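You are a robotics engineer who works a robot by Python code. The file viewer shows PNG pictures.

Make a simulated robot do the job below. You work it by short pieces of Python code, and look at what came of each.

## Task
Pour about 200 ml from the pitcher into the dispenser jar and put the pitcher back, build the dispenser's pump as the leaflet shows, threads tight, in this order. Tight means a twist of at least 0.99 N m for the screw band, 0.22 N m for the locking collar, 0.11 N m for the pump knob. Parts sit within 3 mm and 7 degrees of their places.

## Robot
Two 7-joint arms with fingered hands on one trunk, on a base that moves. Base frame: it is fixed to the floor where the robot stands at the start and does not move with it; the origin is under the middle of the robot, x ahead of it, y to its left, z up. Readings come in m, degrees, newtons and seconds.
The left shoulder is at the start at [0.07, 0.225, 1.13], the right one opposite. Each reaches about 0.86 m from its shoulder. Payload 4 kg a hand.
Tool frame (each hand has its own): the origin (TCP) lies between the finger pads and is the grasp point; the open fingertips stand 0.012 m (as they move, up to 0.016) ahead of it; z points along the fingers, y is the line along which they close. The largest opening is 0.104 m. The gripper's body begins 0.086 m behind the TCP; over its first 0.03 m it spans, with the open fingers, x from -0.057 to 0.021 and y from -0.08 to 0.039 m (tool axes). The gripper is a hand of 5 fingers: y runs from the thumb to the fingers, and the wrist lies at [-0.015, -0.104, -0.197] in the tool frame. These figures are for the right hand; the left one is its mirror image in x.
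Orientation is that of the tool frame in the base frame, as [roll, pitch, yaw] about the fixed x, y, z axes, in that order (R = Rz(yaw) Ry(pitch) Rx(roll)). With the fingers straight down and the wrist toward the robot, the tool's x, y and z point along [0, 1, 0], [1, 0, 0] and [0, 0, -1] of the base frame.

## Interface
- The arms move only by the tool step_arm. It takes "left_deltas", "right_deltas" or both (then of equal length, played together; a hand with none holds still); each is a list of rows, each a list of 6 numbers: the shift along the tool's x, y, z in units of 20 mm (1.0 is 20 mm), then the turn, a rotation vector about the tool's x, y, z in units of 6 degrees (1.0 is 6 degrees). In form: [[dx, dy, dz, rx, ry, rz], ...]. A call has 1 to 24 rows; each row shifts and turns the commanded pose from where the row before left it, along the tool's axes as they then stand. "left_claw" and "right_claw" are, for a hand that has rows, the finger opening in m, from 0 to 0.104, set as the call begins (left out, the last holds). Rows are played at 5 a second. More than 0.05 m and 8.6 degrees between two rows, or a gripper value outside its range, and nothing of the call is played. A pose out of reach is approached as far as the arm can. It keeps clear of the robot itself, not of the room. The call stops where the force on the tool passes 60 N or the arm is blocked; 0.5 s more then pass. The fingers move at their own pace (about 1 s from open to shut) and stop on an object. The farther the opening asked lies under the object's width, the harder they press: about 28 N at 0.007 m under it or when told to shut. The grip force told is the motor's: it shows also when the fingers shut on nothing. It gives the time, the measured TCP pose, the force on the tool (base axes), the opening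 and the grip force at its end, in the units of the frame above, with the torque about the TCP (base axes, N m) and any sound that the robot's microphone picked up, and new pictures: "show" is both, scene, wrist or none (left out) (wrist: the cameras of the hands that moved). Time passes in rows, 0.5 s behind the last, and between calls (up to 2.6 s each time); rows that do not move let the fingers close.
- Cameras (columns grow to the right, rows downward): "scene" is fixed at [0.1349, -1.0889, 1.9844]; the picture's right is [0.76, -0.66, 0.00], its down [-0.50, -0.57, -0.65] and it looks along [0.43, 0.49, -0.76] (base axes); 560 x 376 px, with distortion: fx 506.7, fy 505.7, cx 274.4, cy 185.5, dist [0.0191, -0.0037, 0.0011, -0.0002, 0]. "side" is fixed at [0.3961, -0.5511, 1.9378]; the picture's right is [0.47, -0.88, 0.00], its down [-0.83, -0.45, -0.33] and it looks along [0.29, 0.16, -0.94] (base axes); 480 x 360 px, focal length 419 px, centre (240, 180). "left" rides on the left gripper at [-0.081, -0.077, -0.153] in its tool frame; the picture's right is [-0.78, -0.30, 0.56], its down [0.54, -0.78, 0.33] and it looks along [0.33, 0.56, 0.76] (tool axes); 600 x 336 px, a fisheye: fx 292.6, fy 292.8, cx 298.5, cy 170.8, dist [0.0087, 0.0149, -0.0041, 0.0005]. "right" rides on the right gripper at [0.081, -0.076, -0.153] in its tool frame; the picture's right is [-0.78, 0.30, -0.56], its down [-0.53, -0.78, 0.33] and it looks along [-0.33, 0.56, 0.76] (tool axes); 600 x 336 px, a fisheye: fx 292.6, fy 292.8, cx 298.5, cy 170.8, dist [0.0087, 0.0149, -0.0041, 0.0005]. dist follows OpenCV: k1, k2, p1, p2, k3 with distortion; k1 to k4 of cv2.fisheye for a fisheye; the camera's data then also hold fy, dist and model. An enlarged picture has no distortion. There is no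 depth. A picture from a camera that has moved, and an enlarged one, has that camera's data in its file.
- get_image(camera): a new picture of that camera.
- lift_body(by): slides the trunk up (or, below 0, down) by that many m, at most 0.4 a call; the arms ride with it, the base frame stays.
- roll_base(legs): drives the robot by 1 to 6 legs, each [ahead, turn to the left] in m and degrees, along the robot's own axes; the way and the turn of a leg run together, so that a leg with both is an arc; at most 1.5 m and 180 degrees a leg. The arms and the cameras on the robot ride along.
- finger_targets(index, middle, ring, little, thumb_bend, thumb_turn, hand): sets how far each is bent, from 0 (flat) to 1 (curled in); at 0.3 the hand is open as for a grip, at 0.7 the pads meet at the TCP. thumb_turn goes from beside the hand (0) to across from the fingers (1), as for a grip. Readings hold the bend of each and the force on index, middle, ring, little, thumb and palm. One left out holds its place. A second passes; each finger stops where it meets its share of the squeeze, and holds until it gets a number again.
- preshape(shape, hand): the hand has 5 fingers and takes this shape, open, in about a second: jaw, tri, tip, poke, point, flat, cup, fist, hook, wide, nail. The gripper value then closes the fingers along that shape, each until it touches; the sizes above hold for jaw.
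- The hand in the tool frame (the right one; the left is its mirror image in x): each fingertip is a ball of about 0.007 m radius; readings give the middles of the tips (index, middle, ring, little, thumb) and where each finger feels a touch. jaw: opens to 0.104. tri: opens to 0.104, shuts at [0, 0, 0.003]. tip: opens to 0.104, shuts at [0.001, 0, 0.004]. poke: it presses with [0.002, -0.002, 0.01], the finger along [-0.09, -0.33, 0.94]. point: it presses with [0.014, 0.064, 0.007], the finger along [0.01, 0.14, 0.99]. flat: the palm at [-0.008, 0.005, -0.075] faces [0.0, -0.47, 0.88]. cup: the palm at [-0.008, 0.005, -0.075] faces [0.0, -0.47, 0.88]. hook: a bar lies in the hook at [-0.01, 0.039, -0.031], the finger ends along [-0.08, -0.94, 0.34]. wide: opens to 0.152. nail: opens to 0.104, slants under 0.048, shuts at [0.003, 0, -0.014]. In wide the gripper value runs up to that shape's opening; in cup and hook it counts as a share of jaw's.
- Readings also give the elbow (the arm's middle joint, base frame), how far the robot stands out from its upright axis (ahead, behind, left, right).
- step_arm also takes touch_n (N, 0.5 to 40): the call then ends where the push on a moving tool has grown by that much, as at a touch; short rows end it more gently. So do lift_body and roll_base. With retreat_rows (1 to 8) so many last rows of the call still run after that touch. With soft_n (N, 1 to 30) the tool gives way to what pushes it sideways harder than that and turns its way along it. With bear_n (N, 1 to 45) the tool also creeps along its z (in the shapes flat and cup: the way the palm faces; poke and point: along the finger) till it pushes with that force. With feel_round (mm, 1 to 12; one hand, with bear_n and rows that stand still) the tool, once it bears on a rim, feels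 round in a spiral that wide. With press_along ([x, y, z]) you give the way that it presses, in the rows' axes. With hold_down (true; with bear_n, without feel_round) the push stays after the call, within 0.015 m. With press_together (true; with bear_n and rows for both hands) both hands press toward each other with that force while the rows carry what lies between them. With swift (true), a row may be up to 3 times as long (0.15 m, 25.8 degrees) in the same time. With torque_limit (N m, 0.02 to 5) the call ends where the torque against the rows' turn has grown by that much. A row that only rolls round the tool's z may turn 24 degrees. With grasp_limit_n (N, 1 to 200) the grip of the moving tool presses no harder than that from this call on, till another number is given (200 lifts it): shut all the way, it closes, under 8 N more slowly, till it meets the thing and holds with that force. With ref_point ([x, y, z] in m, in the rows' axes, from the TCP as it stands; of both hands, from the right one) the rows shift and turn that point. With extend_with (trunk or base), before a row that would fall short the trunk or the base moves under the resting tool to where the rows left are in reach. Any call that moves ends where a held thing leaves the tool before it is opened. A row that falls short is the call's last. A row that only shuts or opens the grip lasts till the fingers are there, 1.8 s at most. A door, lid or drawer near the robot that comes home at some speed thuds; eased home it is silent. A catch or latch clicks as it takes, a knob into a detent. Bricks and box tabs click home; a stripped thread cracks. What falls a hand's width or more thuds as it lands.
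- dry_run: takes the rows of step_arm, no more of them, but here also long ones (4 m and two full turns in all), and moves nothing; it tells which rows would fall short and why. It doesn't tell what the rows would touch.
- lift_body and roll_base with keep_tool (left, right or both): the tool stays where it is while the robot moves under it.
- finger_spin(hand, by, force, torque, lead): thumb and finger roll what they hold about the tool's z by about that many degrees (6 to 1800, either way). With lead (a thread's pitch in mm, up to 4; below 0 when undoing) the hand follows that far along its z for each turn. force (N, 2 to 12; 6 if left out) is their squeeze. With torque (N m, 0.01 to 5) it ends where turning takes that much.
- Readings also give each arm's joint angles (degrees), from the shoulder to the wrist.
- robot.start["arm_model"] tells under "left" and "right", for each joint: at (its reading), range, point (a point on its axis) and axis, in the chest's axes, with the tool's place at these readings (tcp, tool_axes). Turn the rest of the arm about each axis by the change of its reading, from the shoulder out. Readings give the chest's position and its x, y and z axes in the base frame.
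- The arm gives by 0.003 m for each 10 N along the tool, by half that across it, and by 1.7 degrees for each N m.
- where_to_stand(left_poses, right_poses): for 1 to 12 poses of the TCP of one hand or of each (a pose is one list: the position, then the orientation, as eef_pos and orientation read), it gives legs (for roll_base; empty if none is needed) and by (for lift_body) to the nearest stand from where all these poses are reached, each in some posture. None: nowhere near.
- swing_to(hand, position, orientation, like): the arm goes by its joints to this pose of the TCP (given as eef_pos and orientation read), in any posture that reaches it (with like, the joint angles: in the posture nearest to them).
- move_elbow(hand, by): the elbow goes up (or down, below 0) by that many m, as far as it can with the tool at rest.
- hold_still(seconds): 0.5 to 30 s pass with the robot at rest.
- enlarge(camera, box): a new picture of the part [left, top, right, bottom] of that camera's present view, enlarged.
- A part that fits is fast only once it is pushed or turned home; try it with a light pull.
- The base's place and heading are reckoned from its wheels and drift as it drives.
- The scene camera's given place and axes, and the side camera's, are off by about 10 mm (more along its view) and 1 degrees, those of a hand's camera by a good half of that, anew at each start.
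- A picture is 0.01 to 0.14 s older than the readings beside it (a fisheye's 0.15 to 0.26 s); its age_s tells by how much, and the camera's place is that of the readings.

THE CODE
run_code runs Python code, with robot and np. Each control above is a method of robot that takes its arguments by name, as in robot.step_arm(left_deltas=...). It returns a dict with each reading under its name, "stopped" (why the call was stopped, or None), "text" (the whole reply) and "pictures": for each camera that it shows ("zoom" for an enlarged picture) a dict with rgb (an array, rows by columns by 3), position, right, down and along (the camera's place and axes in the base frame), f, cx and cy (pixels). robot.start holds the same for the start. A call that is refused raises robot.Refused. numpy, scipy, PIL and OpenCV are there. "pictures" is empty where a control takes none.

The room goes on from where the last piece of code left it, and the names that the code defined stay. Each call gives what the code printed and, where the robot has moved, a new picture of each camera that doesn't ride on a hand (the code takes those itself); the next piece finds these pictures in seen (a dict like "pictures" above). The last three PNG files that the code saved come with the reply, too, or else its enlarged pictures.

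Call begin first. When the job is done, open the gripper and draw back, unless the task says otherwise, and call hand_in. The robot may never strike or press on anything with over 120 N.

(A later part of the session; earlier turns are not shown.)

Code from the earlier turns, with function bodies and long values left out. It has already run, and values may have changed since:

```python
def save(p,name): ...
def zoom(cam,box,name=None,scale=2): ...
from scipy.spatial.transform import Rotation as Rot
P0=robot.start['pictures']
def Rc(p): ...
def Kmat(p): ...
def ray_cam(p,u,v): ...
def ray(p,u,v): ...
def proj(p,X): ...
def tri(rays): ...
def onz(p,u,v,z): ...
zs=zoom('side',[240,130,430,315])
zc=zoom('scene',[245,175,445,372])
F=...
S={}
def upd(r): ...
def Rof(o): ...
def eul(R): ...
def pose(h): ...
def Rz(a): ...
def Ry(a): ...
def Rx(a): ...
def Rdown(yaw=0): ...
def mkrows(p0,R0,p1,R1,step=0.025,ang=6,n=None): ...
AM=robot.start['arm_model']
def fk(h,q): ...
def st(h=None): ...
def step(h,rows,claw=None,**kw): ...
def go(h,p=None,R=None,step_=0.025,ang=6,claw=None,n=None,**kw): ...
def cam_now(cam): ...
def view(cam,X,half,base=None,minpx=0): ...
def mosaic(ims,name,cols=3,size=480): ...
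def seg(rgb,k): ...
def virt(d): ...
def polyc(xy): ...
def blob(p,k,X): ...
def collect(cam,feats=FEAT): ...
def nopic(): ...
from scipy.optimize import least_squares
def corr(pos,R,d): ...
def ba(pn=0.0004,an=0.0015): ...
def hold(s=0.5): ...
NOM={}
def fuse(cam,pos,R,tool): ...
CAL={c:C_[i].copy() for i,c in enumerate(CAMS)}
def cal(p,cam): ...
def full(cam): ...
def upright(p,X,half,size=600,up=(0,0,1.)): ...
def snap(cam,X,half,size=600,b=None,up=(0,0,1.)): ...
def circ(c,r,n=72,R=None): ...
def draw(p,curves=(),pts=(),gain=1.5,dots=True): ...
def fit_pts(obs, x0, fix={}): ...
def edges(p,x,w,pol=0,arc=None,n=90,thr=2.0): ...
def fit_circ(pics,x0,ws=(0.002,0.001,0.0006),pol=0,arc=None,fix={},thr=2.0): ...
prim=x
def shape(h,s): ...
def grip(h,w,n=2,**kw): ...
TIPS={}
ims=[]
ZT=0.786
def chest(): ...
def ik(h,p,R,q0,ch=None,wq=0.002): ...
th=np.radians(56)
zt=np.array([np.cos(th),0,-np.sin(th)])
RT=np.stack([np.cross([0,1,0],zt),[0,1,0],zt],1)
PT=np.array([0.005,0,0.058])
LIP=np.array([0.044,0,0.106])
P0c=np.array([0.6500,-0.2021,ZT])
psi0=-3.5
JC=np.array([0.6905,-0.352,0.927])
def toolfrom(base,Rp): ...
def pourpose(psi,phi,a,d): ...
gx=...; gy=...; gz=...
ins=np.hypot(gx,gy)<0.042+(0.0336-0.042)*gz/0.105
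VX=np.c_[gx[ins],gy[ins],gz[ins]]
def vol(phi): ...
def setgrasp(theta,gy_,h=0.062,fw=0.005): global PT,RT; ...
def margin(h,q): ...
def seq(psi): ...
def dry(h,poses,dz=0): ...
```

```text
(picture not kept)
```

```python
sd=cal(P0['side'],'side')
lf=[onz(sd,194.5,166,ZT),onz(sd,72,117,ZT)];print('leaflet bottom',lf)
bl=full('left');sc=cal(P0['scene'],'scene');print('top',tri([ray(sd,213,57),ray(sc,272,102)]),tri([ray(sd,68,16),ray(sc,178,50)]))
print('glass',onz(sd,381,137,ZT),tri([ray(sd,391,123),ray(sc,428,199)]))
for k,(a,b_,c) in F.items(): print(k,tri([ray(cal(zs,'side'),a[0]/2,a[1]/2),ray(cal(zc,'scene'),b_[0]/2,b_[1]/2)]))
W7=np.array([-0.015,-0.104,-0.197]);A7=np.array([0,0.6,0.8])
def handsph(h,w=0.104):
    y=w/2+0.007;s=[]
    for x in(0.006,-0.011,-0.028,-0.045): s+=[(x,y,0.003-(0.02 if x<-0.04 else 0),0.008),(x,y+0.004,-0.02,0.011),(x,max(y,0.04),-0.045,0.012),(x,0.028,-0.075,0.015)]
    s+=[(0,-y,0.002,0.009),(0,-y-0.003,-0.02,0.013),(0,-max(y,0.035)*0.9,-0.05,0.02),(0,-0.035,-0.08,0.022),(0,-0.01,-0.1,0.024),(-0.035,-0.01,-0.1,0.024),(-0.035,-0.04,-0.11,0.024)]
    for t,r in((0,0.052),(0.04,0.046),(0.075,0.046)): s.append((*(W7+t*A7),r))
    s+=[(0.084,-0.082,-0.162,0.024),(0.055,-0.085,-0.168,0.016)]
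    s=np.array(s)
    if h=='left': s[:,0]*=-1
    return s
OBST={'jar':(0.6905,-0.352,0.052,0.90),'neck':(0.6905,-0.352,0.037,0.928),'pitcher':(0.65,-0.202,0.044,0.893),'handle':(0.59,-0.198,0.024,0.88),'barrel':(0.882,-0.521,0.02,0.95),'piston':(0.908,-0.664,0.012,0.89),'spring':(0.9,-0.59,0.014,0.85),'spout':(0.9,-0.765,0.02,0.84),'glass':(1.08,-0.68,0.05,0.92)}
def clear(h,p,R,w=0.104,q=None,skip=(),zmin=0.822):
    s=handsph(h,w);C=s[:,:3]@R.T+p;r=s[:,3]
    if q is not None:
        pts=fk(h,q)[2]+chest();C=np.r_[C,[pts[3]+(pts[5]-pts[3])*t for t in(0,.25,.5,.75)]];r=np.r_[r,[0.06,0.055,0.052,0.05]]
    onm=(C[:,1]<-0.44);out={'table':(C[:,2]-r-np.where(onm,zmin,ZT)).min()}
    for k,(x,y,rr,zt) in OBST.items():
        if k in skip: continue
        dr=np.hypot(C[:,0]-x,C[:,1]-y)-rr;dz=C[:,2]-zt;out[k]=(np.where((dr>0)&(dz>0),np.hypot(dr,dz),np.maximum(dr,dz))-r).min()
    for k,(x0,y0,y1) in{'leaf1':(0.725,-0.225,0.2),'leaf2':(0.96,-0.37,0.0)}.items():
        dx=(x0+(-0.09)*(C[:,1]-y0)+0.27*(C[:,2]-ZT)-C[:,0])*0.96;dy=np.maximum(y0-C[:,1],C[:,1]-y1);dz=C[:,2]-1.075;D=np.c_[dx,dy,dz]
        out[k]=(np.where(D.max(1)>0,np.linalg.norm(np.maximum(D,0),axis=1),D.max(1))-r).min()
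    k=min(out,key=out.get);return round(float(out[k]),3),k
def camT(h):
    t,Rn=NOM[h];return corr(t,Rn,CAL[h])
FE={'left':bl,'right':full('right')}
def lookat(h,cpos,X,uv,roll):
    t,Rn=camT(h);dt=Rn@ray_cam(FE[h],*uv);d=np.asarray(X,float)-cpos;d/=np.linalg.norm(d)
    def fr(a,b): b=b-a*(a@b);b/=np.linalg.norm(b);return np.stack([a,b,np.cross(a,b)],1)
    R=Rot.from_rotvec(d*np.radians(roll)).as_matrix()@fr(d,np.array([0,0,1.]))@fr(dt,np.array([1. if h=='right' else -1.,0,0])).T
    return np.asarray(cpos)-R@t,R
upd(robot.lift_body(by=0.15));st();print(chest())
for cp in[(0.66,-0.62,0.93),(0.6,-0.6,0.9)]:
  for roll in(-120,-90,-60,-30,0,30,60,90):
    p,R=lookat('right',np.array(cp),[0.69,-0.352,0.85],(170,150),roll);q,e=ik('right',p,R,S['right_joint angles']);print(cp,roll,p,q.round(0),round(e,1),clear('right',p,R,0.02,q))
nopic()
```

```text
leaflet bottom [array([ 0.733 , -0.2289,  0.786 ]), array([0.6908, 0.1844, 0.786 ])]
top (array([ 0.9419, -0.1787,  1.0153]), array([0.0093, 0.0093])) (array([0.867 , 0.2196, 1.0282]), array([0.0031, 0.0031]))
glass [ 1.0867 -0.6762  0.786 ] (array([ 1.0838, -0.6751,  0.8845]), array([0.0019, 0.0019]))
matNL (array([ 0.5796, -0.49  ,  0.7844]), array([0.0002, 0.0002]))
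matFL (array([ 0.9395, -0.4668,  0.7736]), array([0.0034, 0.0034]))
matFR (array([ 0.9601, -0.8371,  0.7833]), array([0.0003, 0.0003]))
matNR (array([ 0.6025, -0.8573,  0.786 ]), array([0.0002, 0.0002]))
washer (array([ 0.8314, -0.5161,  0.7882]), array([0.0002, 0.0002]))
yellow (array([ 0.6193, -0.5503,  0.7945]), array([0.0002, 0.0002]))
barreltop (array([ 0.8815, -0.5208,  0.9486]), array([0.0003, 0.0003]))
pistontop (array([ 0.9099, -0.6597,  0.8832]), array([0.0002, 0.0002]))
bush (array([ 0.671 , -0.5467,  0.798 ]), array([0.0002, 0.0002]))
collar (array([ 0.729 , -0.8163,  0.8123]), array([0.0003, 0.0003]))
left pos [ 0.6606 -0.2506  1.2687] ori [179.9, -0.2, 90.2] F [-1.1, -0.9, -0.9] M [0.0, 0.02, -0.02] w 0.1038 gf 0.0 ff [0.0, 0.0, 0.0, 0.0, 0.1, 0.1] q [107.8, 61.7, -69.5, 126.7, 84.5, -98.5, 63.2] t 223.8 stop None
right pos [ 0.6602 -0.6811  1.1995] ori [-179.5, -0.2, 110.1] F [-0.6, -0.1, 0.3] M [0.02, 0.01, 0.0] w 0.0957 gf 0.1 ff [0.0, 0.0, 0.1, 0.0, 0.1, 0.1] q [-14.6, 131.4, 26.8, 130.5, 99.9, -40.2, 44.7] t 223.8 stop None
[ 0.2205 -0.4773  1.2783]
(0.66, -0.62, 0.93) -120 [ 0.7618 -0.4511  0.9327] [-66. 147.  26. 108.  66.  41. -11.] 149.9 (0.058, 'jar')
(0.66, -0.62, 0.93) -90 [ 0.7759 -0.4665  0.8863] [-66. 147.  23. 107.  74.  40.  11.] 182.2 (0.036, 'barrel')
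(0.66, -0.62, 0.93) -60 [ 0.7638 -0.4794  0.8386] [-66. 147.  19. 109.  82.  37.  32.] 208.9 (-0.004, 'table')
(0.66, -0.62, 0.93) -30 [ 0.7288 -0.4863  0.8023] [-66. 147.  16. 112.  89.  33.  53.] 224.3 (-0.051, 'table')
(0.66, -0.62, 0.93) 0 [ 0.6802 -0.4854  0.7873] [ 15.  20. -38.  66. 111. -44. -15.] 0.0 (-0.085, 'table')
(0.66, -0.62, 0.93) 30 [ 0.6311 -0.4768  0.7974] [ 11.  28. -45.  79. 104. -37.  25.] 0.0 (-0.092, 'table')
(0.66, -0.62, 0.93) 60 [ 0.5946 -0.463   0.83  ] [  9.  33. -50.  93.  93. -36.  70.] 0.0 (-0.064, 'table')
(0.66, -0.62, 0.93) 90 [ 0.5806 -0.4476  0.8764] [ 12.  37. -54. 104.  88. -39. 112.] 0.0 (-0.004, 'table')
(0.6, -0.6, 0.9) -120 [ 0.7382 -0.4608  0.9207] [-66. 147.  22. 115.  86.  46. -29.] 150.9 (0.049, 'jar')
(0.6, -0.6, 0.9) -90 [ 0.7499 -0.4746  0.8732] [-66. 147.  19. 114.  93.  46.  -4.] 185.4 (0.027, 'table')
(0.6, -0.6, 0.9) -60 [ 0.7368 -0.4797  0.8243] [-66. 147.  16. 115. 100.  43.  19.] 219.4 (-0.019, 'table')
(0.6, -0.6, 0.9) -30 [ 0.7024 -0.4747  0.7872] [-66. 147.  14. 118. 107.  40.  40.] 244.7 (-0.068, 'table')
(0.6, -0.6, 0.9) 0 [ 0.6559 -0.461   0.7717] [  2.  13. -28.  70. 114. -35. -25.] 0.0 (-0.103, 'table')
(0.6, -0.6, 0.9) 30 [ 0.6098 -0.4421  0.7821] [ -5.  15. -31.  81.  99. -31.  18.] 0.0 (-0.111, 'table')
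(0.6, -0.6, 0.9) 60 [ 0.5765 -0.4233  0.8156] [ -8.  20. -38.  93.  84. -28.  67.] 0.0 (-0.082, 'table')
(0.6, -0.6, 0.9) 90 [ 0.5647 -0.4095  0.8631] [  0.  30. -53. 104.  74. -23. 119.] 0.0 (-0.021, 'table')
at 224 s; pictures: scene, side, n.png
```

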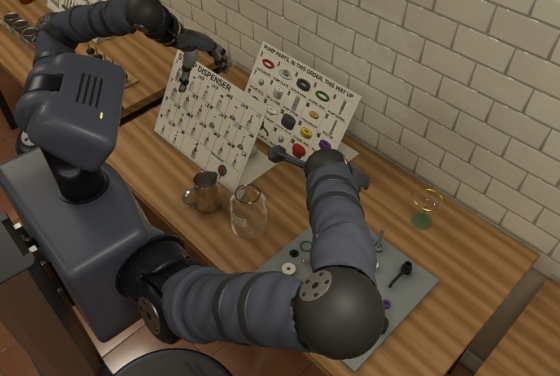

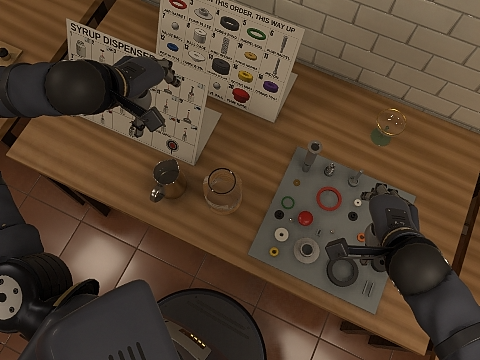

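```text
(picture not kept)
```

```python
def ikpath(h,p,R,n=4,q=None,start=None):
    p0,R0=start if start else pose(h);q=S[h+'_joint angles'] if q is None else q;rv=Rot.from_matrix(R0.T@R).as_rotvec()
    for t in np.linspace(0,1,n+1)[1:]: q,e=ik(h,p0+(p-p0)*t,R0@Rot.from_rotvec(rv*t).as_matrix(),q)
    return q,e
def findview(h,cps,X,uvs,w=0.104,top=6,minc=0.02,Rref=None,**kw):
    out=[];Rref=pose(h)[1] if Rref is None else Rref
    for cp in cps:
        for uv in uvs:
            for roll in range(-180,180,15):
                p,R=lookat(h,np.array(cp,float),X,uv,roll);c=clear(h,p,R,w,**kw)
                if c[0]>minc: out.append((np.degrees(Rot.from_matrix(Rref.T@R).magnitude()),cp,uv,roll,p,R))
    out.sort(key=lambda a:a[0]);res=[]
    for a in out[:top*3]:
        q,e=ikpath(h,a[4],a[5],3);c=clear(h,a[4],a[5],w,q,**kw)
        if e<1 and c[0]>minc: res.append((a[4],a[5]));print(len(res)-1,round(a[0]),a[1:4],a[4],q.round(0),c)
        if len(res)>=top: break
    return res
vs=findview('right',[(0.68,-0.78,0.98),(0.55,-0.72,0.95)],[0.69,-0.352,0.87],[(120,70),(200,70),(100,170)],0.09)
nopic()
```

```text
at 224 s; pictures: n.png
```

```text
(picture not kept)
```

```python
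def ikany(h,p,R,n=8,seed=0):
    rs=np.random.RandomState(seed);rg=np.array(AM[h]['range']);out=[]
    for i in range(n):
        q0=np.array([rs.uniform(-20,100),rs.uniform(10,100),rs.uniform(-90,30),100,rs.uniform(0,120),rs.uniform(-80,0),rs.uniform(-60,100)]);q,e=ik(h,p,R,q0)
        if e<1: out.append(q)
    return out
for cp in [(0.68,-0.78,0.98),(0.55,-0.72,0.98)]:
  for uv in[(120,70),(100,170)]:
    for roll in range(-60,150,30):
        p,R=lookat('right',np.array(cp),[0.69,-0.352,0.87],uv,roll);c=clear('right',p,R,0.09)
        if c[0]>0.0: q,e=ikpath('right',p,R,3);print(cp,uv,roll,p,R[:,2].round(2),R[:,1].round(2),q.round(0),round(e),c,dry('right',[(p,R)])[:60])
nopic()
```

```text
(0.68, -0.78, 0.98) (120, 70) -60 [ 0.7977 -0.6729  0.8634] [-0.01  0.61 -0.79] [0.6  0.64 0.49] [-66. 147.   5.  95.  74.  46.  41.] 125 (0.006, 'table') right hand would fall short: row 1 (row 1: joint 1, 2 at its
(0.68, -0.78, 0.98) (120, 70) 90 [ 0.5407 -0.6415  0.9623] [-0.27  0.91  0.33] [-0.18  0.29 -0.94] [-66. 109.  19. 116. 164. -51.  56.] 77 (0.064, 'table') right hand would fall short: row 1 (row 1: joint 1, 5 at its
(0.68, -0.78, 0.98) (120, 70) 120 [ 0.5684 -0.625   1.0292] [0.04 0.92 0.4 ] [-0.57  0.35 -0.74] [-66. 101.  28. 119. 164. -58.  93.] 78 (0.134, 'table') right hand would fall short: row 1 (row 1: joint 1, 5 at its
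(0.68, -0.78, 0.98) (100, 170) -60 [ 0.8089 -0.6458  0.9145] [ 0.07  0.83 -0.56] [0.54 0.44 0.72] [-66. 147.   5.  95.  81.  61.  40.] 135 (0.045, 'table') right hand would fall short: row 1 (row 1: joint 1, 2 at its
(0.68, -0.78, 0.98) (100, 170) -30 [ 0.7771 -0.6597  0.8574] [-0.1   0.84 -0.54] [0.87 0.34 0.35] [-66. 147.   2. 100.  84.  50.  60.] 147 (0.007, 'table') right hand would fall short: row 1 (row 1: joint 1, 2 at its
(0.68, -0.78, 0.98) (100, 170) 90 [ 0.5597 -0.642   0.9066] [-0.19  0.98  0.02] [-0.06  0.01 -1.  ] [-66. 119.  14. 117. 164. -32.  58.] 64 (0.017, 'table') right hand would fall short: row 1 (row 1: joint 1, 5 at its
(0.68, -0.78, 0.98) (100, 170) 120 [ 0.5579 -0.6254  0.9713] [-0.03  1.    0.09] [-0.53  0.06 -0.84] [-66. 117.  21. 117. 164. -47.  90.] 46 (0.086, 'table') right hand would fall short: row 1 (row 1: joint 1, 5 at its
(0.55, -0.72, 0.98) (120, 70) -60 [ 0.6958 -0.6606  0.8611] [ 0.19  0.56 -0.8 ] [0.78 0.41 0.47] [-66. 135.   8. 121. -65. -40. 172.] 102 (0.004, 'table') right hand would fall short: row 1 (row 1: joint 1, 7 at its
(0.55, -0.72, 0.98) (120, 70) 90 [ 0.4647 -0.5433  0.9595] [0.05 0.95 0.31] [-0.08  0.32 -0.95] [-66.  96.   6. 138. 164. -20.  51.] 85 (0.062, 'table') right hand would fall short: row 1 (row 1: joint 1, 5 at its
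(0.55, -0.72, 0.98) (120, 70) 120 [ 0.4969 -0.5357  1.026 ] [0.35 0.86 0.38] [-0.43  0.51 -0.75] [  3.  69. -54. 132. 145. -28. 101.] 0 (0.133, 'table') right hand would fall short: row 1 (row 1: joint 1, 5 at its
(0.55, -0.72, 0.98) (100, 170) -60 [ 0.7158 -0.6378  0.9117] [ 0.34  0.74 -0.58] [0.66 0.25 0.71] [-66. 145.   0. 114. 102.  65.  16.] 102 (0.043, 'table') right hand would fall short: row 1 (row 1: joint 1, 7 at its
(0.55, -0.72, 0.98) (100, 170) -30 [ 0.6807 -0.6414  0.8549] [ 0.18  0.81 -0.56] [0.94 0.03 0.35] [-66. 115.  16. 129. -50. -30. 172.] 156 (0.005, 'table') right hand would fall short: row 1 (row 1: joint 1, 7 at its
(0.55, -0.72, 0.98) (100, 170) 90 [ 0.482  -0.5513  0.9038] [0.15 0.99 0.  ] [-0.06  0.01 -1.  ] [-66. 147.   0. 138.  96.  29. 147.] 83 (0.014, 'table') right hand would fall short: row 1 (row 1: joint 1, 2 at its
(0.55, -0.72, 0.98) (100, 170) 120 [ 0.4864 -0.5337  0.9681] [0.31 0.95 0.07] [-0.49  0.22 -0.85] [-66. 112.  14. 142. 164. -12.  95.] 66 (0.083, 'table') right hand would fall short: row 1 (row 1: joint 1, 5 at its
at 237 s; pictures: scene, side, n.png
```

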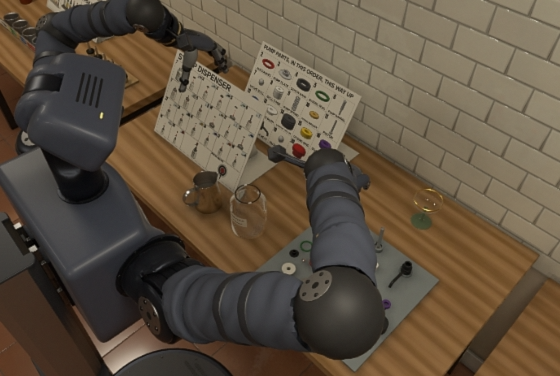

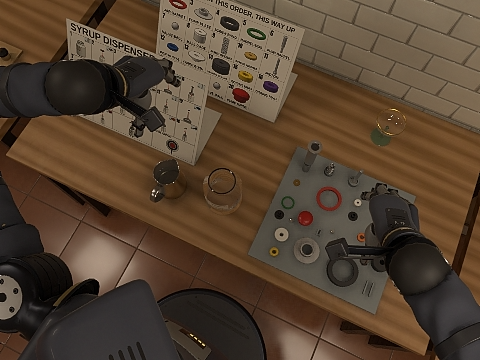

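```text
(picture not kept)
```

```python
r=upd(robot.move_elbow(hand='right',by=-0.3));st('right');print(S['right_elbow'])
vs=findview('right',[(0.68,-0.78,1.0),(0.55,-0.72,0.98)],[0.69,-0.352,0.87],[(120,70),(200,70),(100,170)],0.09)
nopic()
```

```text
right pos [ 0.6602 -0.6813  1.2006] ori [-179.5, -0.3, 110.0] F [-0.3, 0.5, -0.7] M [-0.02, 0.02, -0.01] w 0.0957 gf 0.1 ff [0.0, 0.0, 0.0, 0.0, 0.0, 0.0] q [-60.9, 113.1, 83.8, 130.4, 86.4, -71.9, 46.6] t 240.7 stop None
[0.4192, -0.9986, 1.349]
at 241 s; pictures: scene, side, n.png
```

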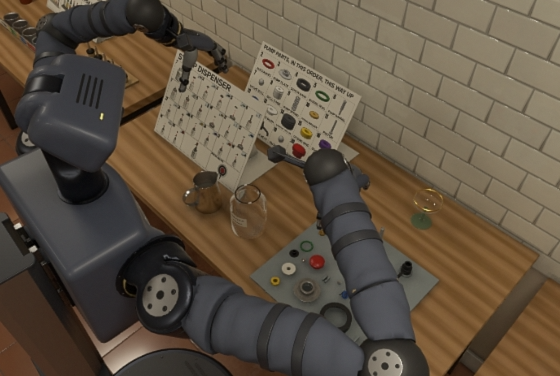

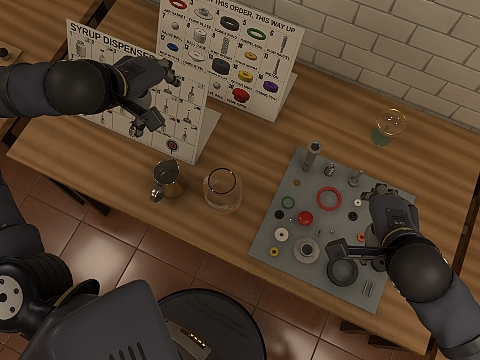

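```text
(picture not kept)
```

```python
p=np.array([0.70,-0.72,1.15]);R=Rdown(10);q,e=ik('right',p,R,[70,55,-55,115,80,-80,40]);print(q,e,fk('right',q)[2][3]+chest())
try:
    r=upd(robot.swing_to(hand='right',position=p.tolist(),orientation=eul(R).tolist(),like=q.tolist()));st('right');print(S['right_elbow'])
    vs=findview('right',[(0.68,-0.78,1.0),(0.55,-0.72,0.98)],[0.69,-0.352,0.87],[(120,70),(200,70),(100,170)],0.09)
except robot.Refused as ex: print(ex)
nopic()
```

```text
[ 71.6588  65.6936 -53.918  127.0894  68.1544 -84.6693  46.4092] 2.8218356793718702e-05 [ 0.4372 -0.995   1.2402]
right pos [ 0.6989 -0.7205  1.1493] ori [180.0, -0.1, 99.8] F [0.5, 0.3, -0.1] M [0.04, -0.01, -0.02] w 0.0957 gf 0.0 ff [0.1, 0.1, 0.0, 0.1, 0.1, 0.1] q [68.8, 64.7, -51.5, 127.1, 67.0, -85.3, 46.2] t 247.8 stop None
[0.4344, -0.9939, 1.2343]
0 50 ((0.55, -0.72, 0.98), (120, 70), -75) [ 0.716  -0.6589  0.8927] [ 30.  63. -70. 100.  27.  14.  36.] (0.029, 'table')
1 56 ((0.68, -0.78, 1.0), (120, 70), -60) [ 0.7976 -0.6781  0.8788] [ 36.  41. -47.  62. 129. -54. -71.] (0.022, 'table')
2 56 ((0.55, -0.72, 0.98), (100, 170), -45) [ 0.7017 -0.6415  0.8813] [ 15.  56. -57.  94.  28.  23.  56.] (0.021, 'table')
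3 59 ((0.68, -0.78, 1.0), (100, 170), -30) [ 0.7769 -0.6652  0.8722] [ 25.  36. -32.  62. 127. -55. -49.] (0.022, 'table')
4 59 ((0.55, -0.72, 0.98), (120, 70), -90) [ 0.728  -0.653   0.9277] [ 26.  63. -62. 103.  20.  15.  28.] (0.06, 'table')
5 60 ((0.55, -0.72, 0.98), (100, 170), -60) [ 0.7158 -0.6378  0.9117] [ 18.  56. -56.  94.  24.  27.  48.] (0.043, 'table')
at 248 s; pictures: scene, side, n.png
```

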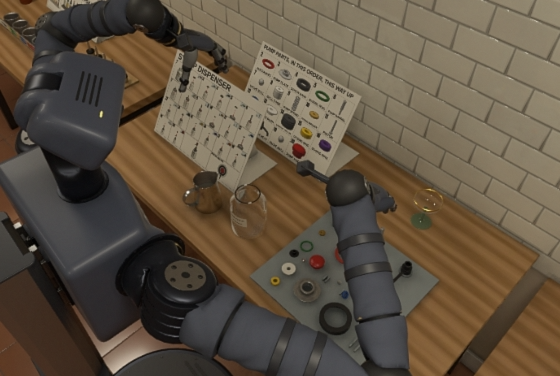

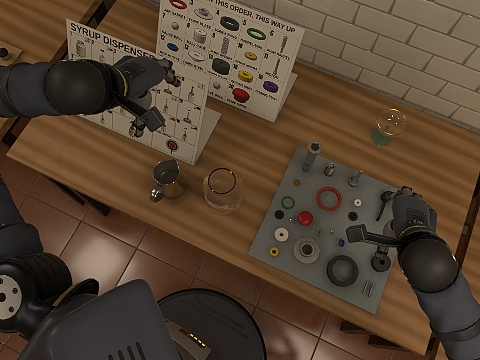

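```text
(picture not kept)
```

```python
pv,Rv=vs[4];print(dry('right',[(pv+[0,0,0.1],Rv),(pv,Rv)])[:80])
go('right',pv+[0,0,0.1],Rv);go('right',pv+[0,0,0.01],Rv,0.015);st('right')
setgrasp(75,-35,0.062)
pg,Rg=toolfrom(P0c,Rz(psi0));print(pg,clear('left',pg,Rg,0.098,skip=('pitcher','handle')),clear('left',pg,Rg,0.098,skip=('pitcher',)))
print(dry('left',[(pg+[0,0,0.2],Rdown(20)),(pg+[0,0,0.09],Rg),(pg,Rg)])[:200])
go('left',[0.68,-0.22,1.06],Rdown(15));go('left',pg+[0,0,0.09],Rg,claw=0.098);hold(1);st('left')
b=full('right');JE=snap('right',[0.69,-0.352,0.855],0.09,700,b);a=snap('right',[0.65,-0.2,0.9],0.12,600,b);c=snap('left',[0.65,-0.2,0.88],0.1)
mosaic([draw(JE),draw(a),draw(c,[circ(prim[:3],prim[3])])],'a.png',3,600)
```

```text
every row is in reach
right fingertips at the last pose, as now bent (base frame
right pos [ 0.7284 -0.6543  0.9394] ori [137.7, 5.2, 139.8] F [0.2, -0.3, -0.5] M [-0.02, 0.04, 0.03] w 0.0958 gf 0.1 ff [0.0, 0.0, 0.0, 0.0, 0.0, 0.0] q [42.1, 65.8, -80.7, 104.5, 45.2, 17.7, 8.5] t 255.1 stop None
[ 0.6539 -0.2052  0.848 ] (0.032, 'leaf1') (0.006, 'handle')
every row is in reach
left fingertips at the last pose, as now bent (base frame): [[0.695, -0.166, 0.847], [0.683, -0.155, 0.841], [0.67, -0.143, 0.841], [0.653, -0.133, 0.855], [0.617, -0.253, 0.846]
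left pos [ 0.6552 -0.2054  0.9375] ori [-180.0, 15.2, 141.4] F [0.0, -1.7, 0.4] M [0.02, 0.01, 0.01] w 0.0965 gf 0.0 ff [0.0, 0.0, 0.1, 0.0, 0.1, 0.1] q [60.8, 64.3, -93.9, 133.4, 21.6, -89.8, 134.1] t 261.9 stop None
at 265 s; pictures: scene, side, a.png
```

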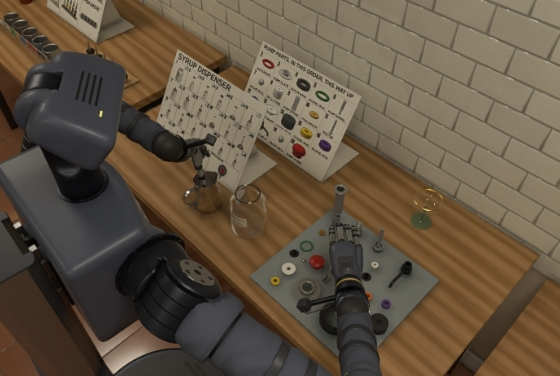

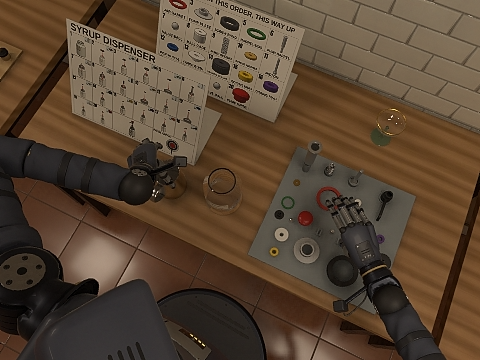

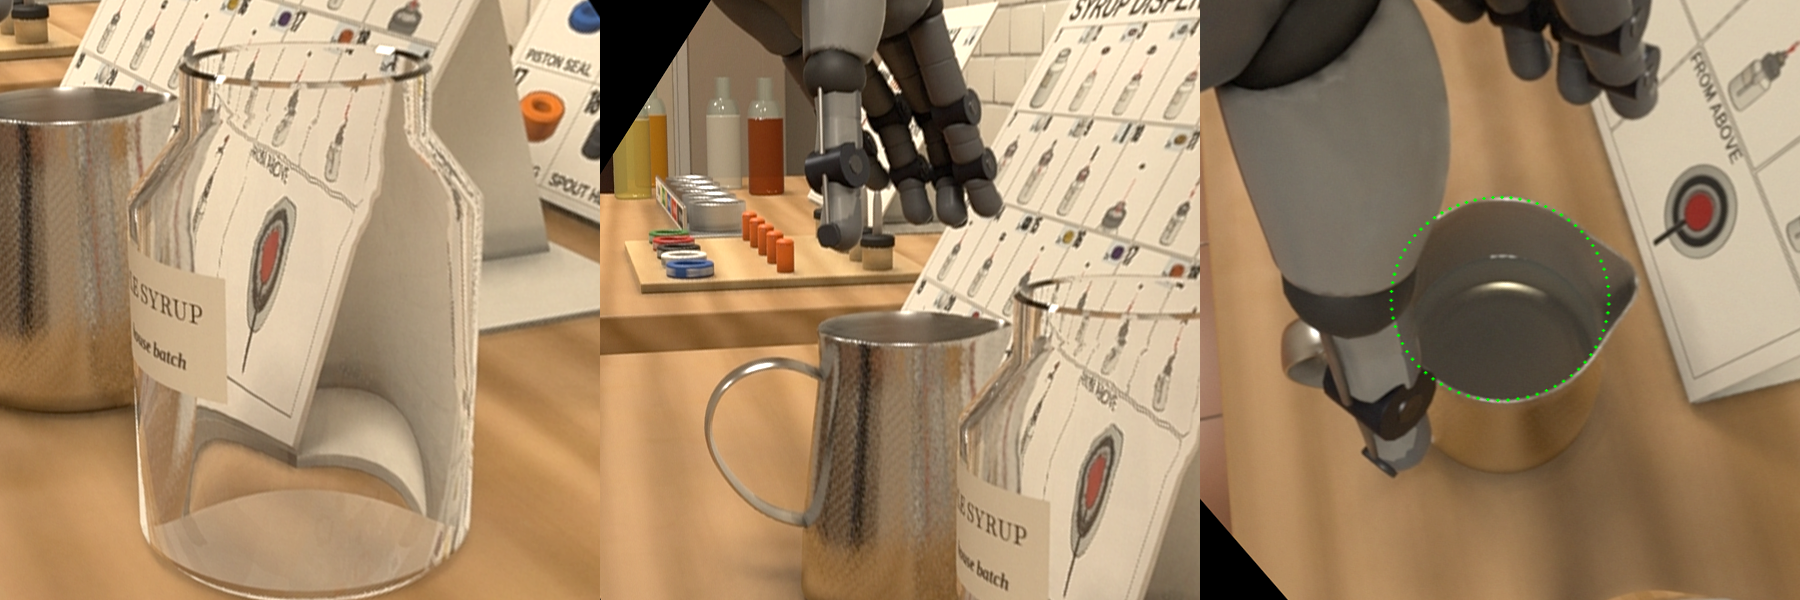

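```python
hold(15);F0=np.array(S['left_mean force']);print('zero',F0,S['left_elbow'])
q,e=ikpath('left',pg,Rg);print(q,clear('left',pg,Rg,0.098,q,skip=('pitcher','handle')))
r=go('left',pg,Rg,0.005,touch_n=4);hold(1);st('left');print(S['left_elbow'])
a=snap('right',[0.65,-0.2,0.88],0.1,600);c=snap('left',[0.65,-0.2,0.87],0.08)
mosaic([draw(a),draw(c,[circ(prim[:3],prim[3])],gain=2)],'a.png',2,600)
```

```text
zero [ 0.06 -0.04  0.07] [0.4327, 0.038, 1.2006]
[ 52.6653  58.1731 -98.9813 121.335   11.3014 -82.5067 139.693 ] (0.032, 'leaf1')
left pos [ 0.6517 -0.2047  0.8501] ori [-179.9, 14.8, 141.4] F [0.5, 0.6, 0.7] M [0.01, 0.01, 0.0] w 0.0956 gf 0.2 ff [1.8, 0.0, 0.1, 0.0, 0.1, 0.1] q [52.7, 59.1, -99.0, 122.2, 11.5, -82.7, 139.6] t 288.4 stop None
[0.4427, 0.0197, 1.1648]
at 291 s; pictures: scene, side, a.png
```

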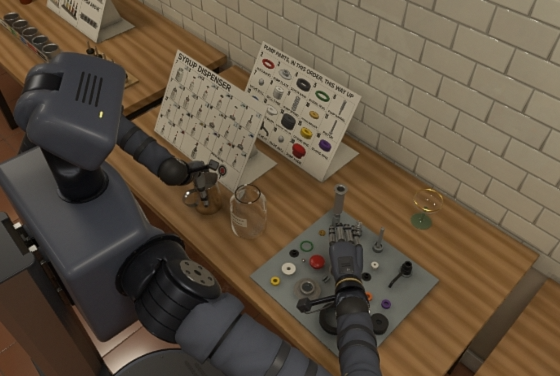

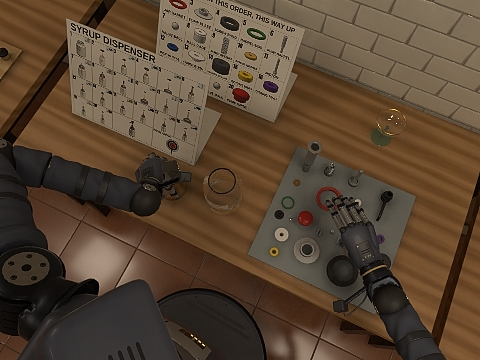

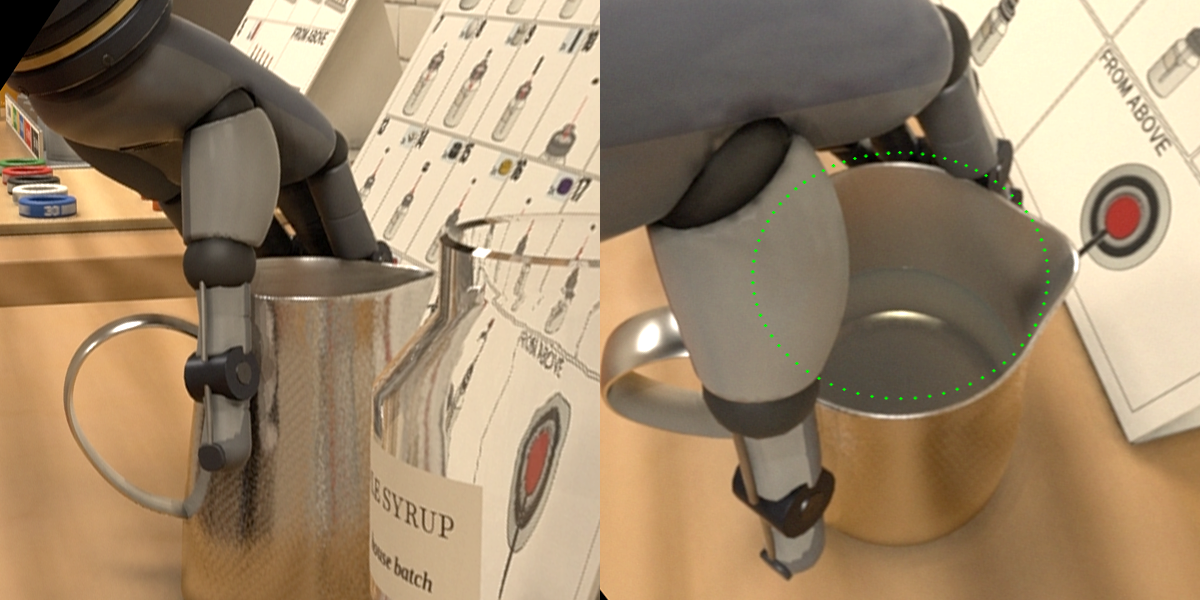

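```python
p,R=pose('left');go('left',p+R@[0,0.003,0],R@Rx(7),0.003,2);hold(1);st('left')
c=snap('left',[0.65,-0.2,0.88],0.06)
x=fit_circ([c],prim+[0,-0.003,0,0],ws=(0.003,0.0015,0.001),fix={2:prim[2],3:prim[3]});print(x)
Pnow=np.array([x[0][0],x[0][1],ZT]);pg2,_=toolfrom(Pnow,Rz(psi0));print(pg2,pose('left')[0])
mosaic([draw(c,[circ(x[0][:3],x[0][3])],gain=2)],'a.png',1,500)
```

```text
left pos [ 0.6531 -0.2041  0.8499] ori [-172.8, 14.8, 141.8] F [-2.0, -1.0, 0.1] M [0.02, -0.01, -0.01] w 0.0959 gf 0.1 ff [0.0, 0.0, 0.0, 0.0, 1.9, 0.1] q [54.2, 62.4, -97.2, 121.2, 19.1, -73.9, 135.2] t 296.0 stop None
(array([ 0.6528, -0.2008,  0.8916,  0.0344]), np.float64(0.138), [48])
[ 0.6567 -0.2039  0.848 ] [ 0.6531 -0.2041  0.8499]
at 298 s; pictures: scene, side, a.png
```

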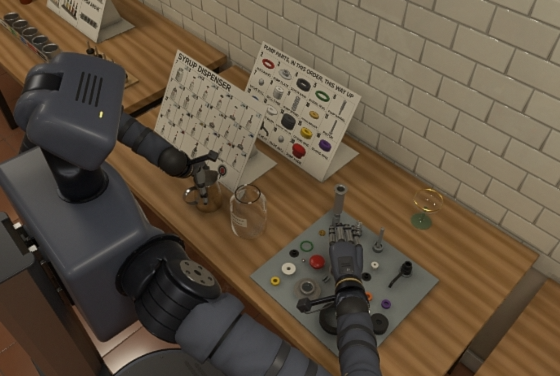

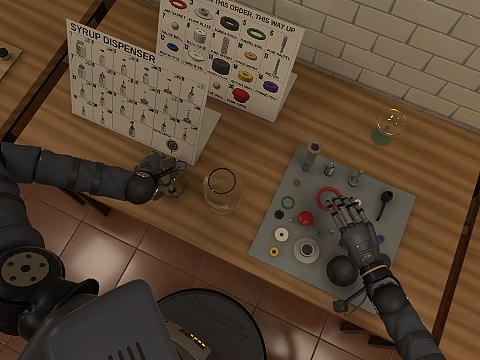

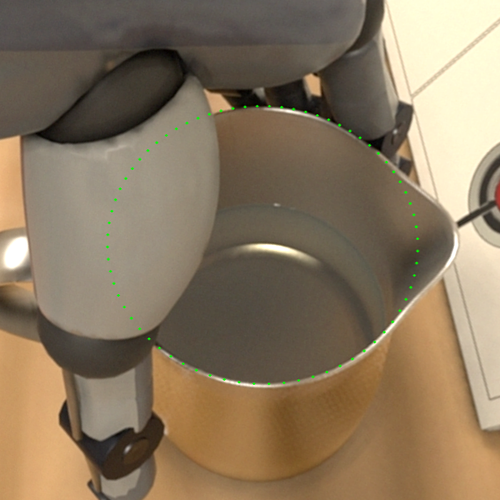

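```python
r=hold(1);print('\n'.join(l for l in r['text'].split('\n') if l.startswith('left')))
nopic()
```

```text
left_eef_pos: [0.6535, -0.2037, 0.8495]
left_orientation: [-172.8, 14.8, 141.8]
left_wrist_force: [0.0, -0.4, -0.4]
left_mean force: [0.15, -0.09, -0.06]
left_moment: [0.01, 0.03, 0.0]
left_gripper_width: 0.0938
left_grasp_force: 0.0
left_shape: jaw
left_bend: [0.33, 0.32, 0.32, 0.33, 0.35, 0.98]
left_finger forces: [0.0, 0.0, 0.1, 0.0, 0.1, 0.1]
left_fingertips: [[-0.0045, 0.0562, 0.004], [0.0109, 0.056, 0.0036], [0.0267, 0.0568, 0.0002], [0.0426, 0.0541, -0.0179], [0.0002, -0.0558, 0.0025]]
left_joint angles: [54.2, 62.4, -97.2, 121.1, 19.1, -73.9, 135.2]
left_elbow: [0.4281, 0.0306, 1.1798]
at 301 s; pictures: scene, side, n.png
```

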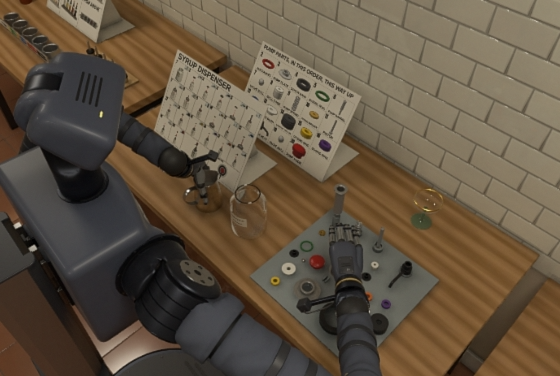

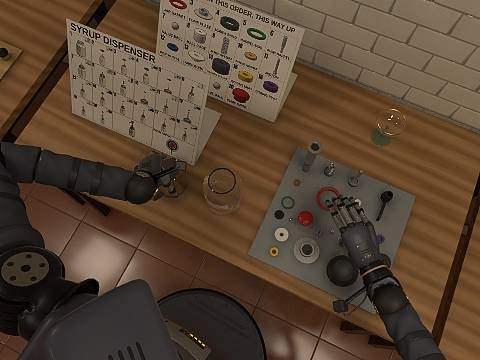

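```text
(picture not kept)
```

```python
def lines(r,h,keys=('touch','feel','sound','heard','stopp','mean')): print('\n'.join(l for l in r['text'].split('\n') if any(k in l for k in keys) and not l.startswith('right' if h=='left' else 'left')))
c=snap('left',[0.65,-0.2,0.88],0.06);x=fit_circ([c],x[0],ws=(0.002,0.001),fix={2:prim[2],3:prim[3]});print(x)
Pnow=np.array([x[0][0],x[0][1],ZT]);pg2,_=toolfrom(Pnow,Rz(psi0));pg2[2]=0.860
go('left',pg2,Rg@Rx(4),0.004,2);hold(0.5);st('left')
r=grip('left',0.066,3,grasp_limit_n=6);print('\n'.join(l for l in r['text'].split('\n') if not l.startswith('right')))
hold(0.7);a=snap('right',[0.65,-0.2,0.88],0.08,600);c=snap('left',[0.65,-0.2,0.87],0.07)
mosaic([draw(a),draw(c,[circ(prim[:3],prim[3])],gain=2)],'a.png',2,600)
```

```text
(array([ 0.6529, -0.2006,  0.8916,  0.0344]), np.float64(0.218), [48])
left pos [ 0.6571 -0.2034  0.8605] ori [-175.7, 15.0, 141.5] F [-0.4, -0.1, -0.4] M [0.01, 0.0, 0.03] w 0.0938 gf 0.0 ff [0.1, 0.0, 0.1, 0.0, 0.1, 0.1] q [54.3, 61.7, -97.0, 122.6, 16.9, -78.0, 136.1] t 306.8 stop None
clock: 308.7
left_eef_pos: [0.6574, -0.2033, 0.8601]
left_orientation: [-175.9, 14.9, 141.5]
left_wrist_force: [1.2, -0.3, 0.4]
left_mean force: [0.04, 0.17, -0.03]
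left_moment: [0.03, 0.0, -0.04]
left_gripper_width: 0.0731
left_grasp_force: 5.8
left_shape: jaw
left_bend: [0.42, 0.41, 0.45, 0.47, 0.43, 0.99]
left_finger forces: [1.8, 2.1, 0.2, 0.0, 4.6, 0.0]
left_fingertips: [[-0.0061, 0.0428, 0.0042], [0.0112, 0.0442, 0.0047], [0.0266, 0.0394, 0.0002], [0.0424, 0.0407, -0.0124], [0.0005, -0.041, 0.0025]]
left_touch: [[-0.0055, 0.038, 0.0048], [0.0109, 0.0391, 0.0058], -, -, [0.0004, -0.0358, 0.0032]]
left_joint angles: [54.3, 61.6, -97.0, 122.5, 16.9, -77.9, 136.1]
left_elbow: [0.4329, 0.0308, 1.1759]
left joints allow a turn about the tool's z of: [360.0, -80.0]
trunk travel left (down, up): [-0.775, 0.165]
robot x, y, heading: [0.2182, -0.4732, -0.2]
stands out: [0.567, 0.27, 0.574, 0.589]
chest position: [0.2215, -0.4761, 1.2791]
chest axes: [[1.0, -0.0052, -0.0002], [0.0052, 1.0, 0.0001], [0.0002, -0.0001, 1.0]]
at 312 s; pictures: scene, side, a.png
```

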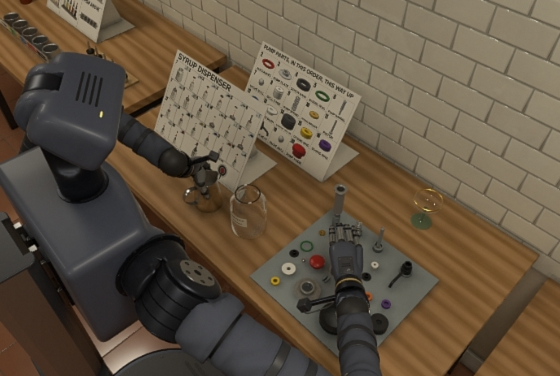

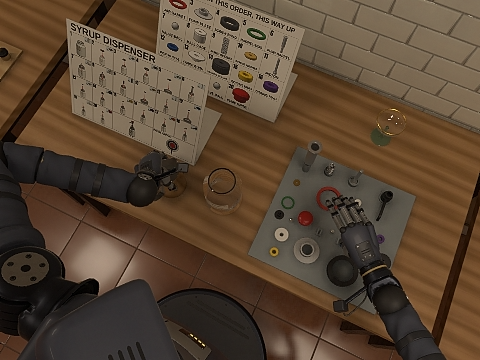

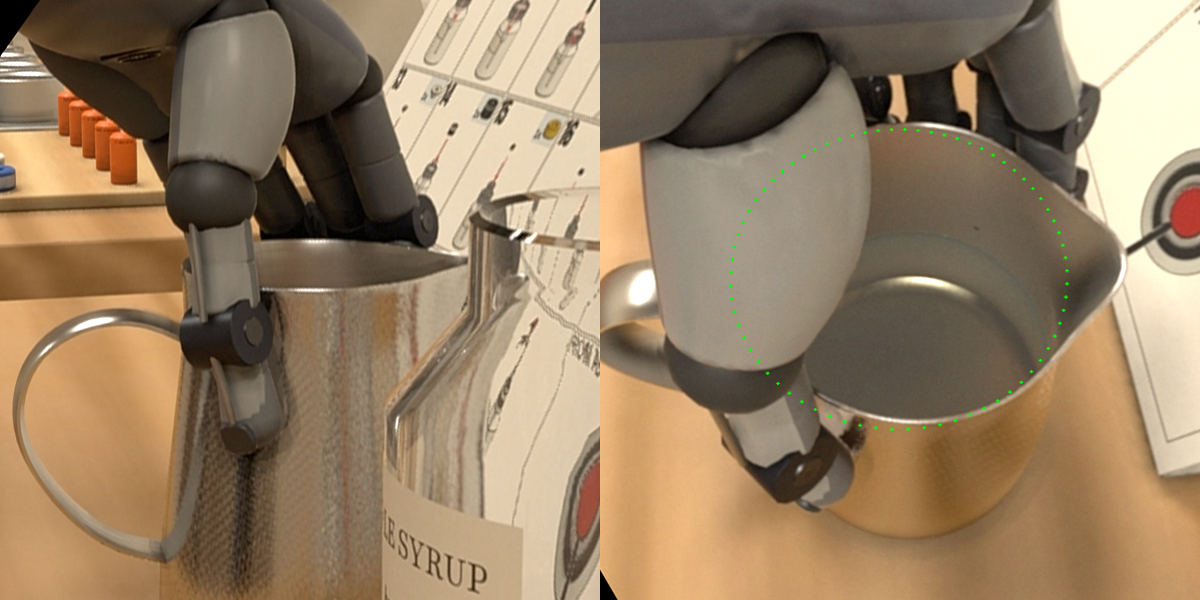

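```python
def gi(h): print('w',S[h+'_gripper_width'],'gf',S[h+'_grasp_force'],'ff',S[h+'_finger forces'],'touch',S.get(h+'_touch'))
r=grip('left',0.058,4,grasp_limit_n=200);gi('left');hold(0.8)
def tsnap(h,Xt,half,size=600,up=(0,0,-1.)):
    # upright view in the tool frame (fixed camera pose in the hand)
    b=full(h);p,R=b['tool'];q=snap(h,p+R@np.asarray(Xt,float),half,size,b,up=R@np.array(up));return q
def totool(q):
    p,R=q['tool'];o=dict(q);o['position']=R.T@(q['position']-p)
    for k in('right','down','along'): o[k]=R.T@q[k]
    return o
c0=tsnap('left',[-0.005,0,-0.02],0.06);x=fit_circ([c0],x[0],ws=(0.002,0.001),fix={2:prim[2],3:prim[3]});print(x)
PG=c0['tool'];PB=np.array([x[0][0],x[0][1],ZT])
p,R=pose('left');go('left',p+[0,0,0.012],R,0.003);go('left',p+[0,0,0.04],R,0.006);hold(1);gi('left')
hold(20);F1=np.array(S['left_mean force']);print('weight',F1-F0,S['left_moment'])
c1=tsnap('left',[-0.005,0,-0.02],0.06)
mosaic([draw(c0,[circ(x[0][:3],x[0][3])],gain=2),draw(c1,gain=2)],'a.png',2,600)
```

```text
w 0.0634 gf 22.8 ff [11.5, 7.7, 2.8, 0.0, 22.4, 0.0] touch [[-0.0048, 0.0383, 0.006], [0.0118, 0.0388, 0.0045], [0.0258, 0.0336, 0.0018], None, [0.0, -0.0357, 0.0034]]
(array([ 0.6525, -0.2008,  0.8916,  0.0344]), np.float64(0.068), [46])
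w 0.0641 gf 25.4 ff [12.5, 8.1, 3.1, 0.1, 23.7, 0.1] touch [[-0.0049, 0.0384, 0.0049], [0.012, 0.0387, 0.0039], [0.0263, 0.034, 0.001], None, [0.0005, -0.0351, 0.0024]]
weight [-0.03  0.06 -5.43] [-0.01, -0.01, -0.02]
at 346 s; pictures: scene, side, a.png
```

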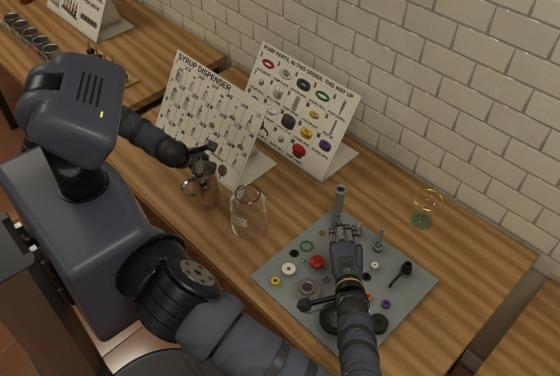

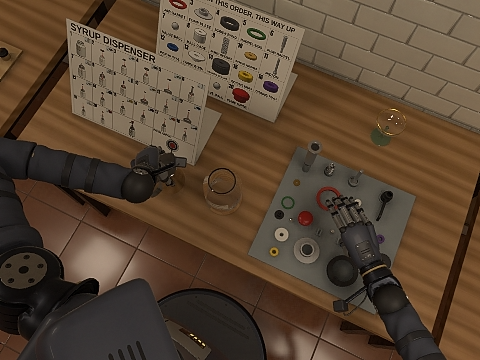

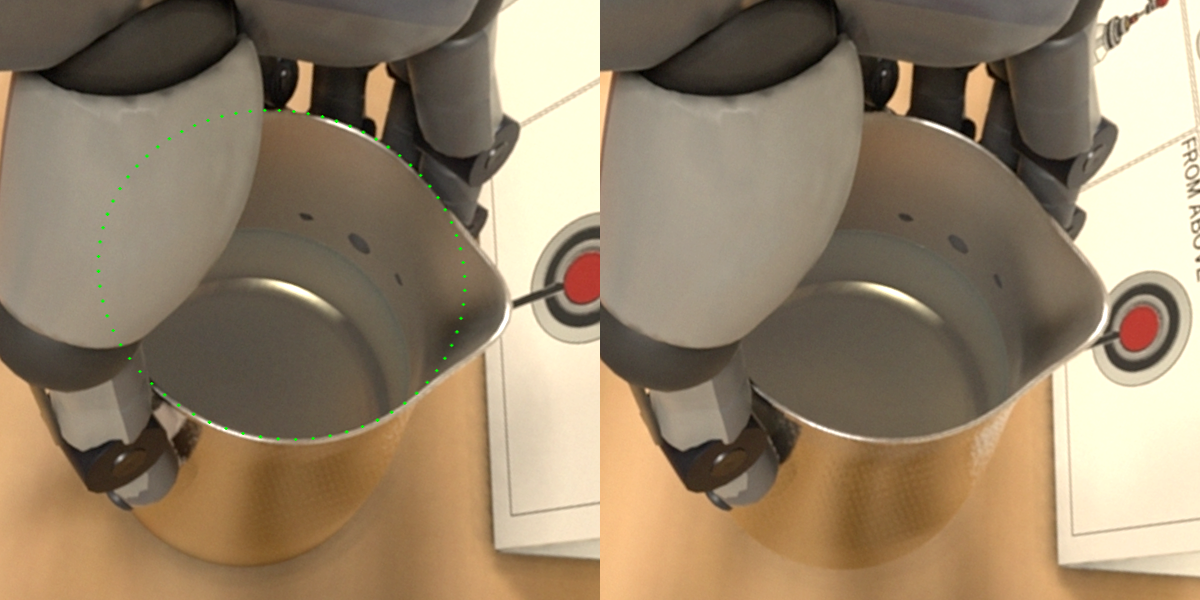

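```python
sp=onz(c0,510,312,0.892);psi1=np.degrees(np.arctan2(sp[1]-PB[1],sp[0]-PB[0]));print(sp,psi1,np.hypot(*(sp-PB)[:2]))
RT=Rz(psi1).T@PG[1];PT=Rz(psi1).T@(PG[0]-PB);print(PT)
PP=np.r_[np.concatenate([circ([0,0,h],0.043-0.0086*h/0.105,36) for h in np.linspace(0,0.105,15)]),[[0.0445,0,0.106],[0.04,0,0.095]]]
def jard(X):
    r=np.hypot(X[:,0]-JC[0],X[:,1]-JC[1]);z=X[:,2];pr_=np.array([(0.033,0.927),(0.036,0.927),(0.036,0.908),(0.051,0.889),(0.051,0.786)])
    pf=np.concatenate([np.linspace(pr_[i],pr_[i+1],30) for i in range(4)]);d=np.sqrt((r[:,None]-pf[:,0])**2+(z[:,None]-pf[:,1])**2).min(1)
    return np.where((r<np.interp(z,pr_[:0:-1,1],pr_[:0:-1,0]))&(z<0.927),-d,d)
def pclear(p,R):
    Rp=R@RT.T;base=p-Rp@PT;s=handsph('left',0.072)
    return round(jard(PP@Rp.T+base).min(),4),round((jard(s[:,:3]@R.T+p)-s[:,3]).min(),4),clear('left',p,R,0.072,skip=('pitcher','handle','jar','neck'))
PSI=-100
def dofphi(f): return np.interp(f,[30,42,50,60,70,80],[0.045,0.033,0.026,0.019,0.015,0.013])
def aofphi(f): return np.interp(f,[20,30,42,80],[0.075,0.05,0.013,0.012])
def pp(f): return pourpose(PSI,f,aofphi(f),dofphi(f))
way=[toolfrom(PB+[0,0,0.06],Rz(psi1-45)),toolfrom(PB+[0.02,0,0.07],Rz(PSI))]+[pp(f) for f in(20,30,42,50,60,70,80)]
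for p,R in way: print(p,pclear(p,R))
print(dry('left',way)[:100])
for p,R in way[:4]: go('left',p,R,0.006,2.5)
hold(1.5);st('left');gi('left')
c2=tsnap('left',[-0.005,0,-0.02],0.06);a=snap('right',JC+[0,0.03,0],0.1)
Rp=c2['tool'][1]@RT.T;base=c2['tool'][0]-Rp@PT
mosaic([draw(c2,[circ(base+Rp@[0,0,0.1056],0.0344,R=Rp)],[base+Rp@LIP],gain=2),draw(a,[circ(JC,0.036)],[base+Rp@LIP])],'a.png',2,600)
```

```text
[ 0.6959 -0.204   0.892 ] -4.244266724030905 0.043477511297309514
[ 0.004  -0.0031  0.0732]
[ 0.6527 -0.2058  0.9192] (np.float64(0.062), np.float64(0.0884), (0.047, 'leaf1'))
[ 0.6687 -0.2041  0.9292] (np.float64(0.0584), np.float64(0.0635), (0.014, 'leaf1'))
[ 0.7089 -0.2295  0.9548] (np.float64(0.0548), np.float64(0.0584), (-0.005, 'leaf1'))
[ 0.705  -0.2519  0.9636] (np.float64(0.0417), np.float64(0.0414), (0.02, 'leaf1'))
[ 0.6987 -0.2877  0.9624] (np.float64(0.0116), np.float64(0.013), (0.059, 'leaf1'))
[ 0.6985 -0.2888  0.9626] (np.float64(0.0122), np.float64(0.0135), (0.061, 'leaf1'))
[ 0.698  -0.2914  0.9643] (np.float64(0.0119), np.float64(0.0135), (0.063, 'leaf1'))
[ 0.6973 -0.2955  0.9684] (np.float64(0.0136), np.float64(0.0125), (0.066, 'leaf1'))
[ 0.6963 -0.301   0.9737] (np.float64(0.0166), np.float64(0.013), (0.071, 'leaf1'))
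every row is in reach
left fingertips at the last pose, as now bent (base frame): [[0.726, -0.305, 0
left pos [ 0.705  -0.2526  0.9634] ori [-159.7, -10.1, 46.6] F [0.1, -0.4, -4.9] M [-0.09, 0.05, 0.0] w 0.0642 gf 23.8 ff [13.4, 7.1, 2.9, 0.0, 22.1, 0.1] q [88.5, 53.4, -106.7, 112.9, 65.7, -61.7, 22.4] t 364.2 stop None
w 0.0642 gf 23.8 ff [13.4, 7.1, 2.9, 0.0, 22.1, 0.1] touch [[-0.0046, 0.0383, 0.0051], [0.0108, 0.039, 0.0039], [0.026, 0.0327, 0.0004], None, [-0.0002, -0.0344, 0.0037]]
at 367 s; pictures: scene, side, a.png
```

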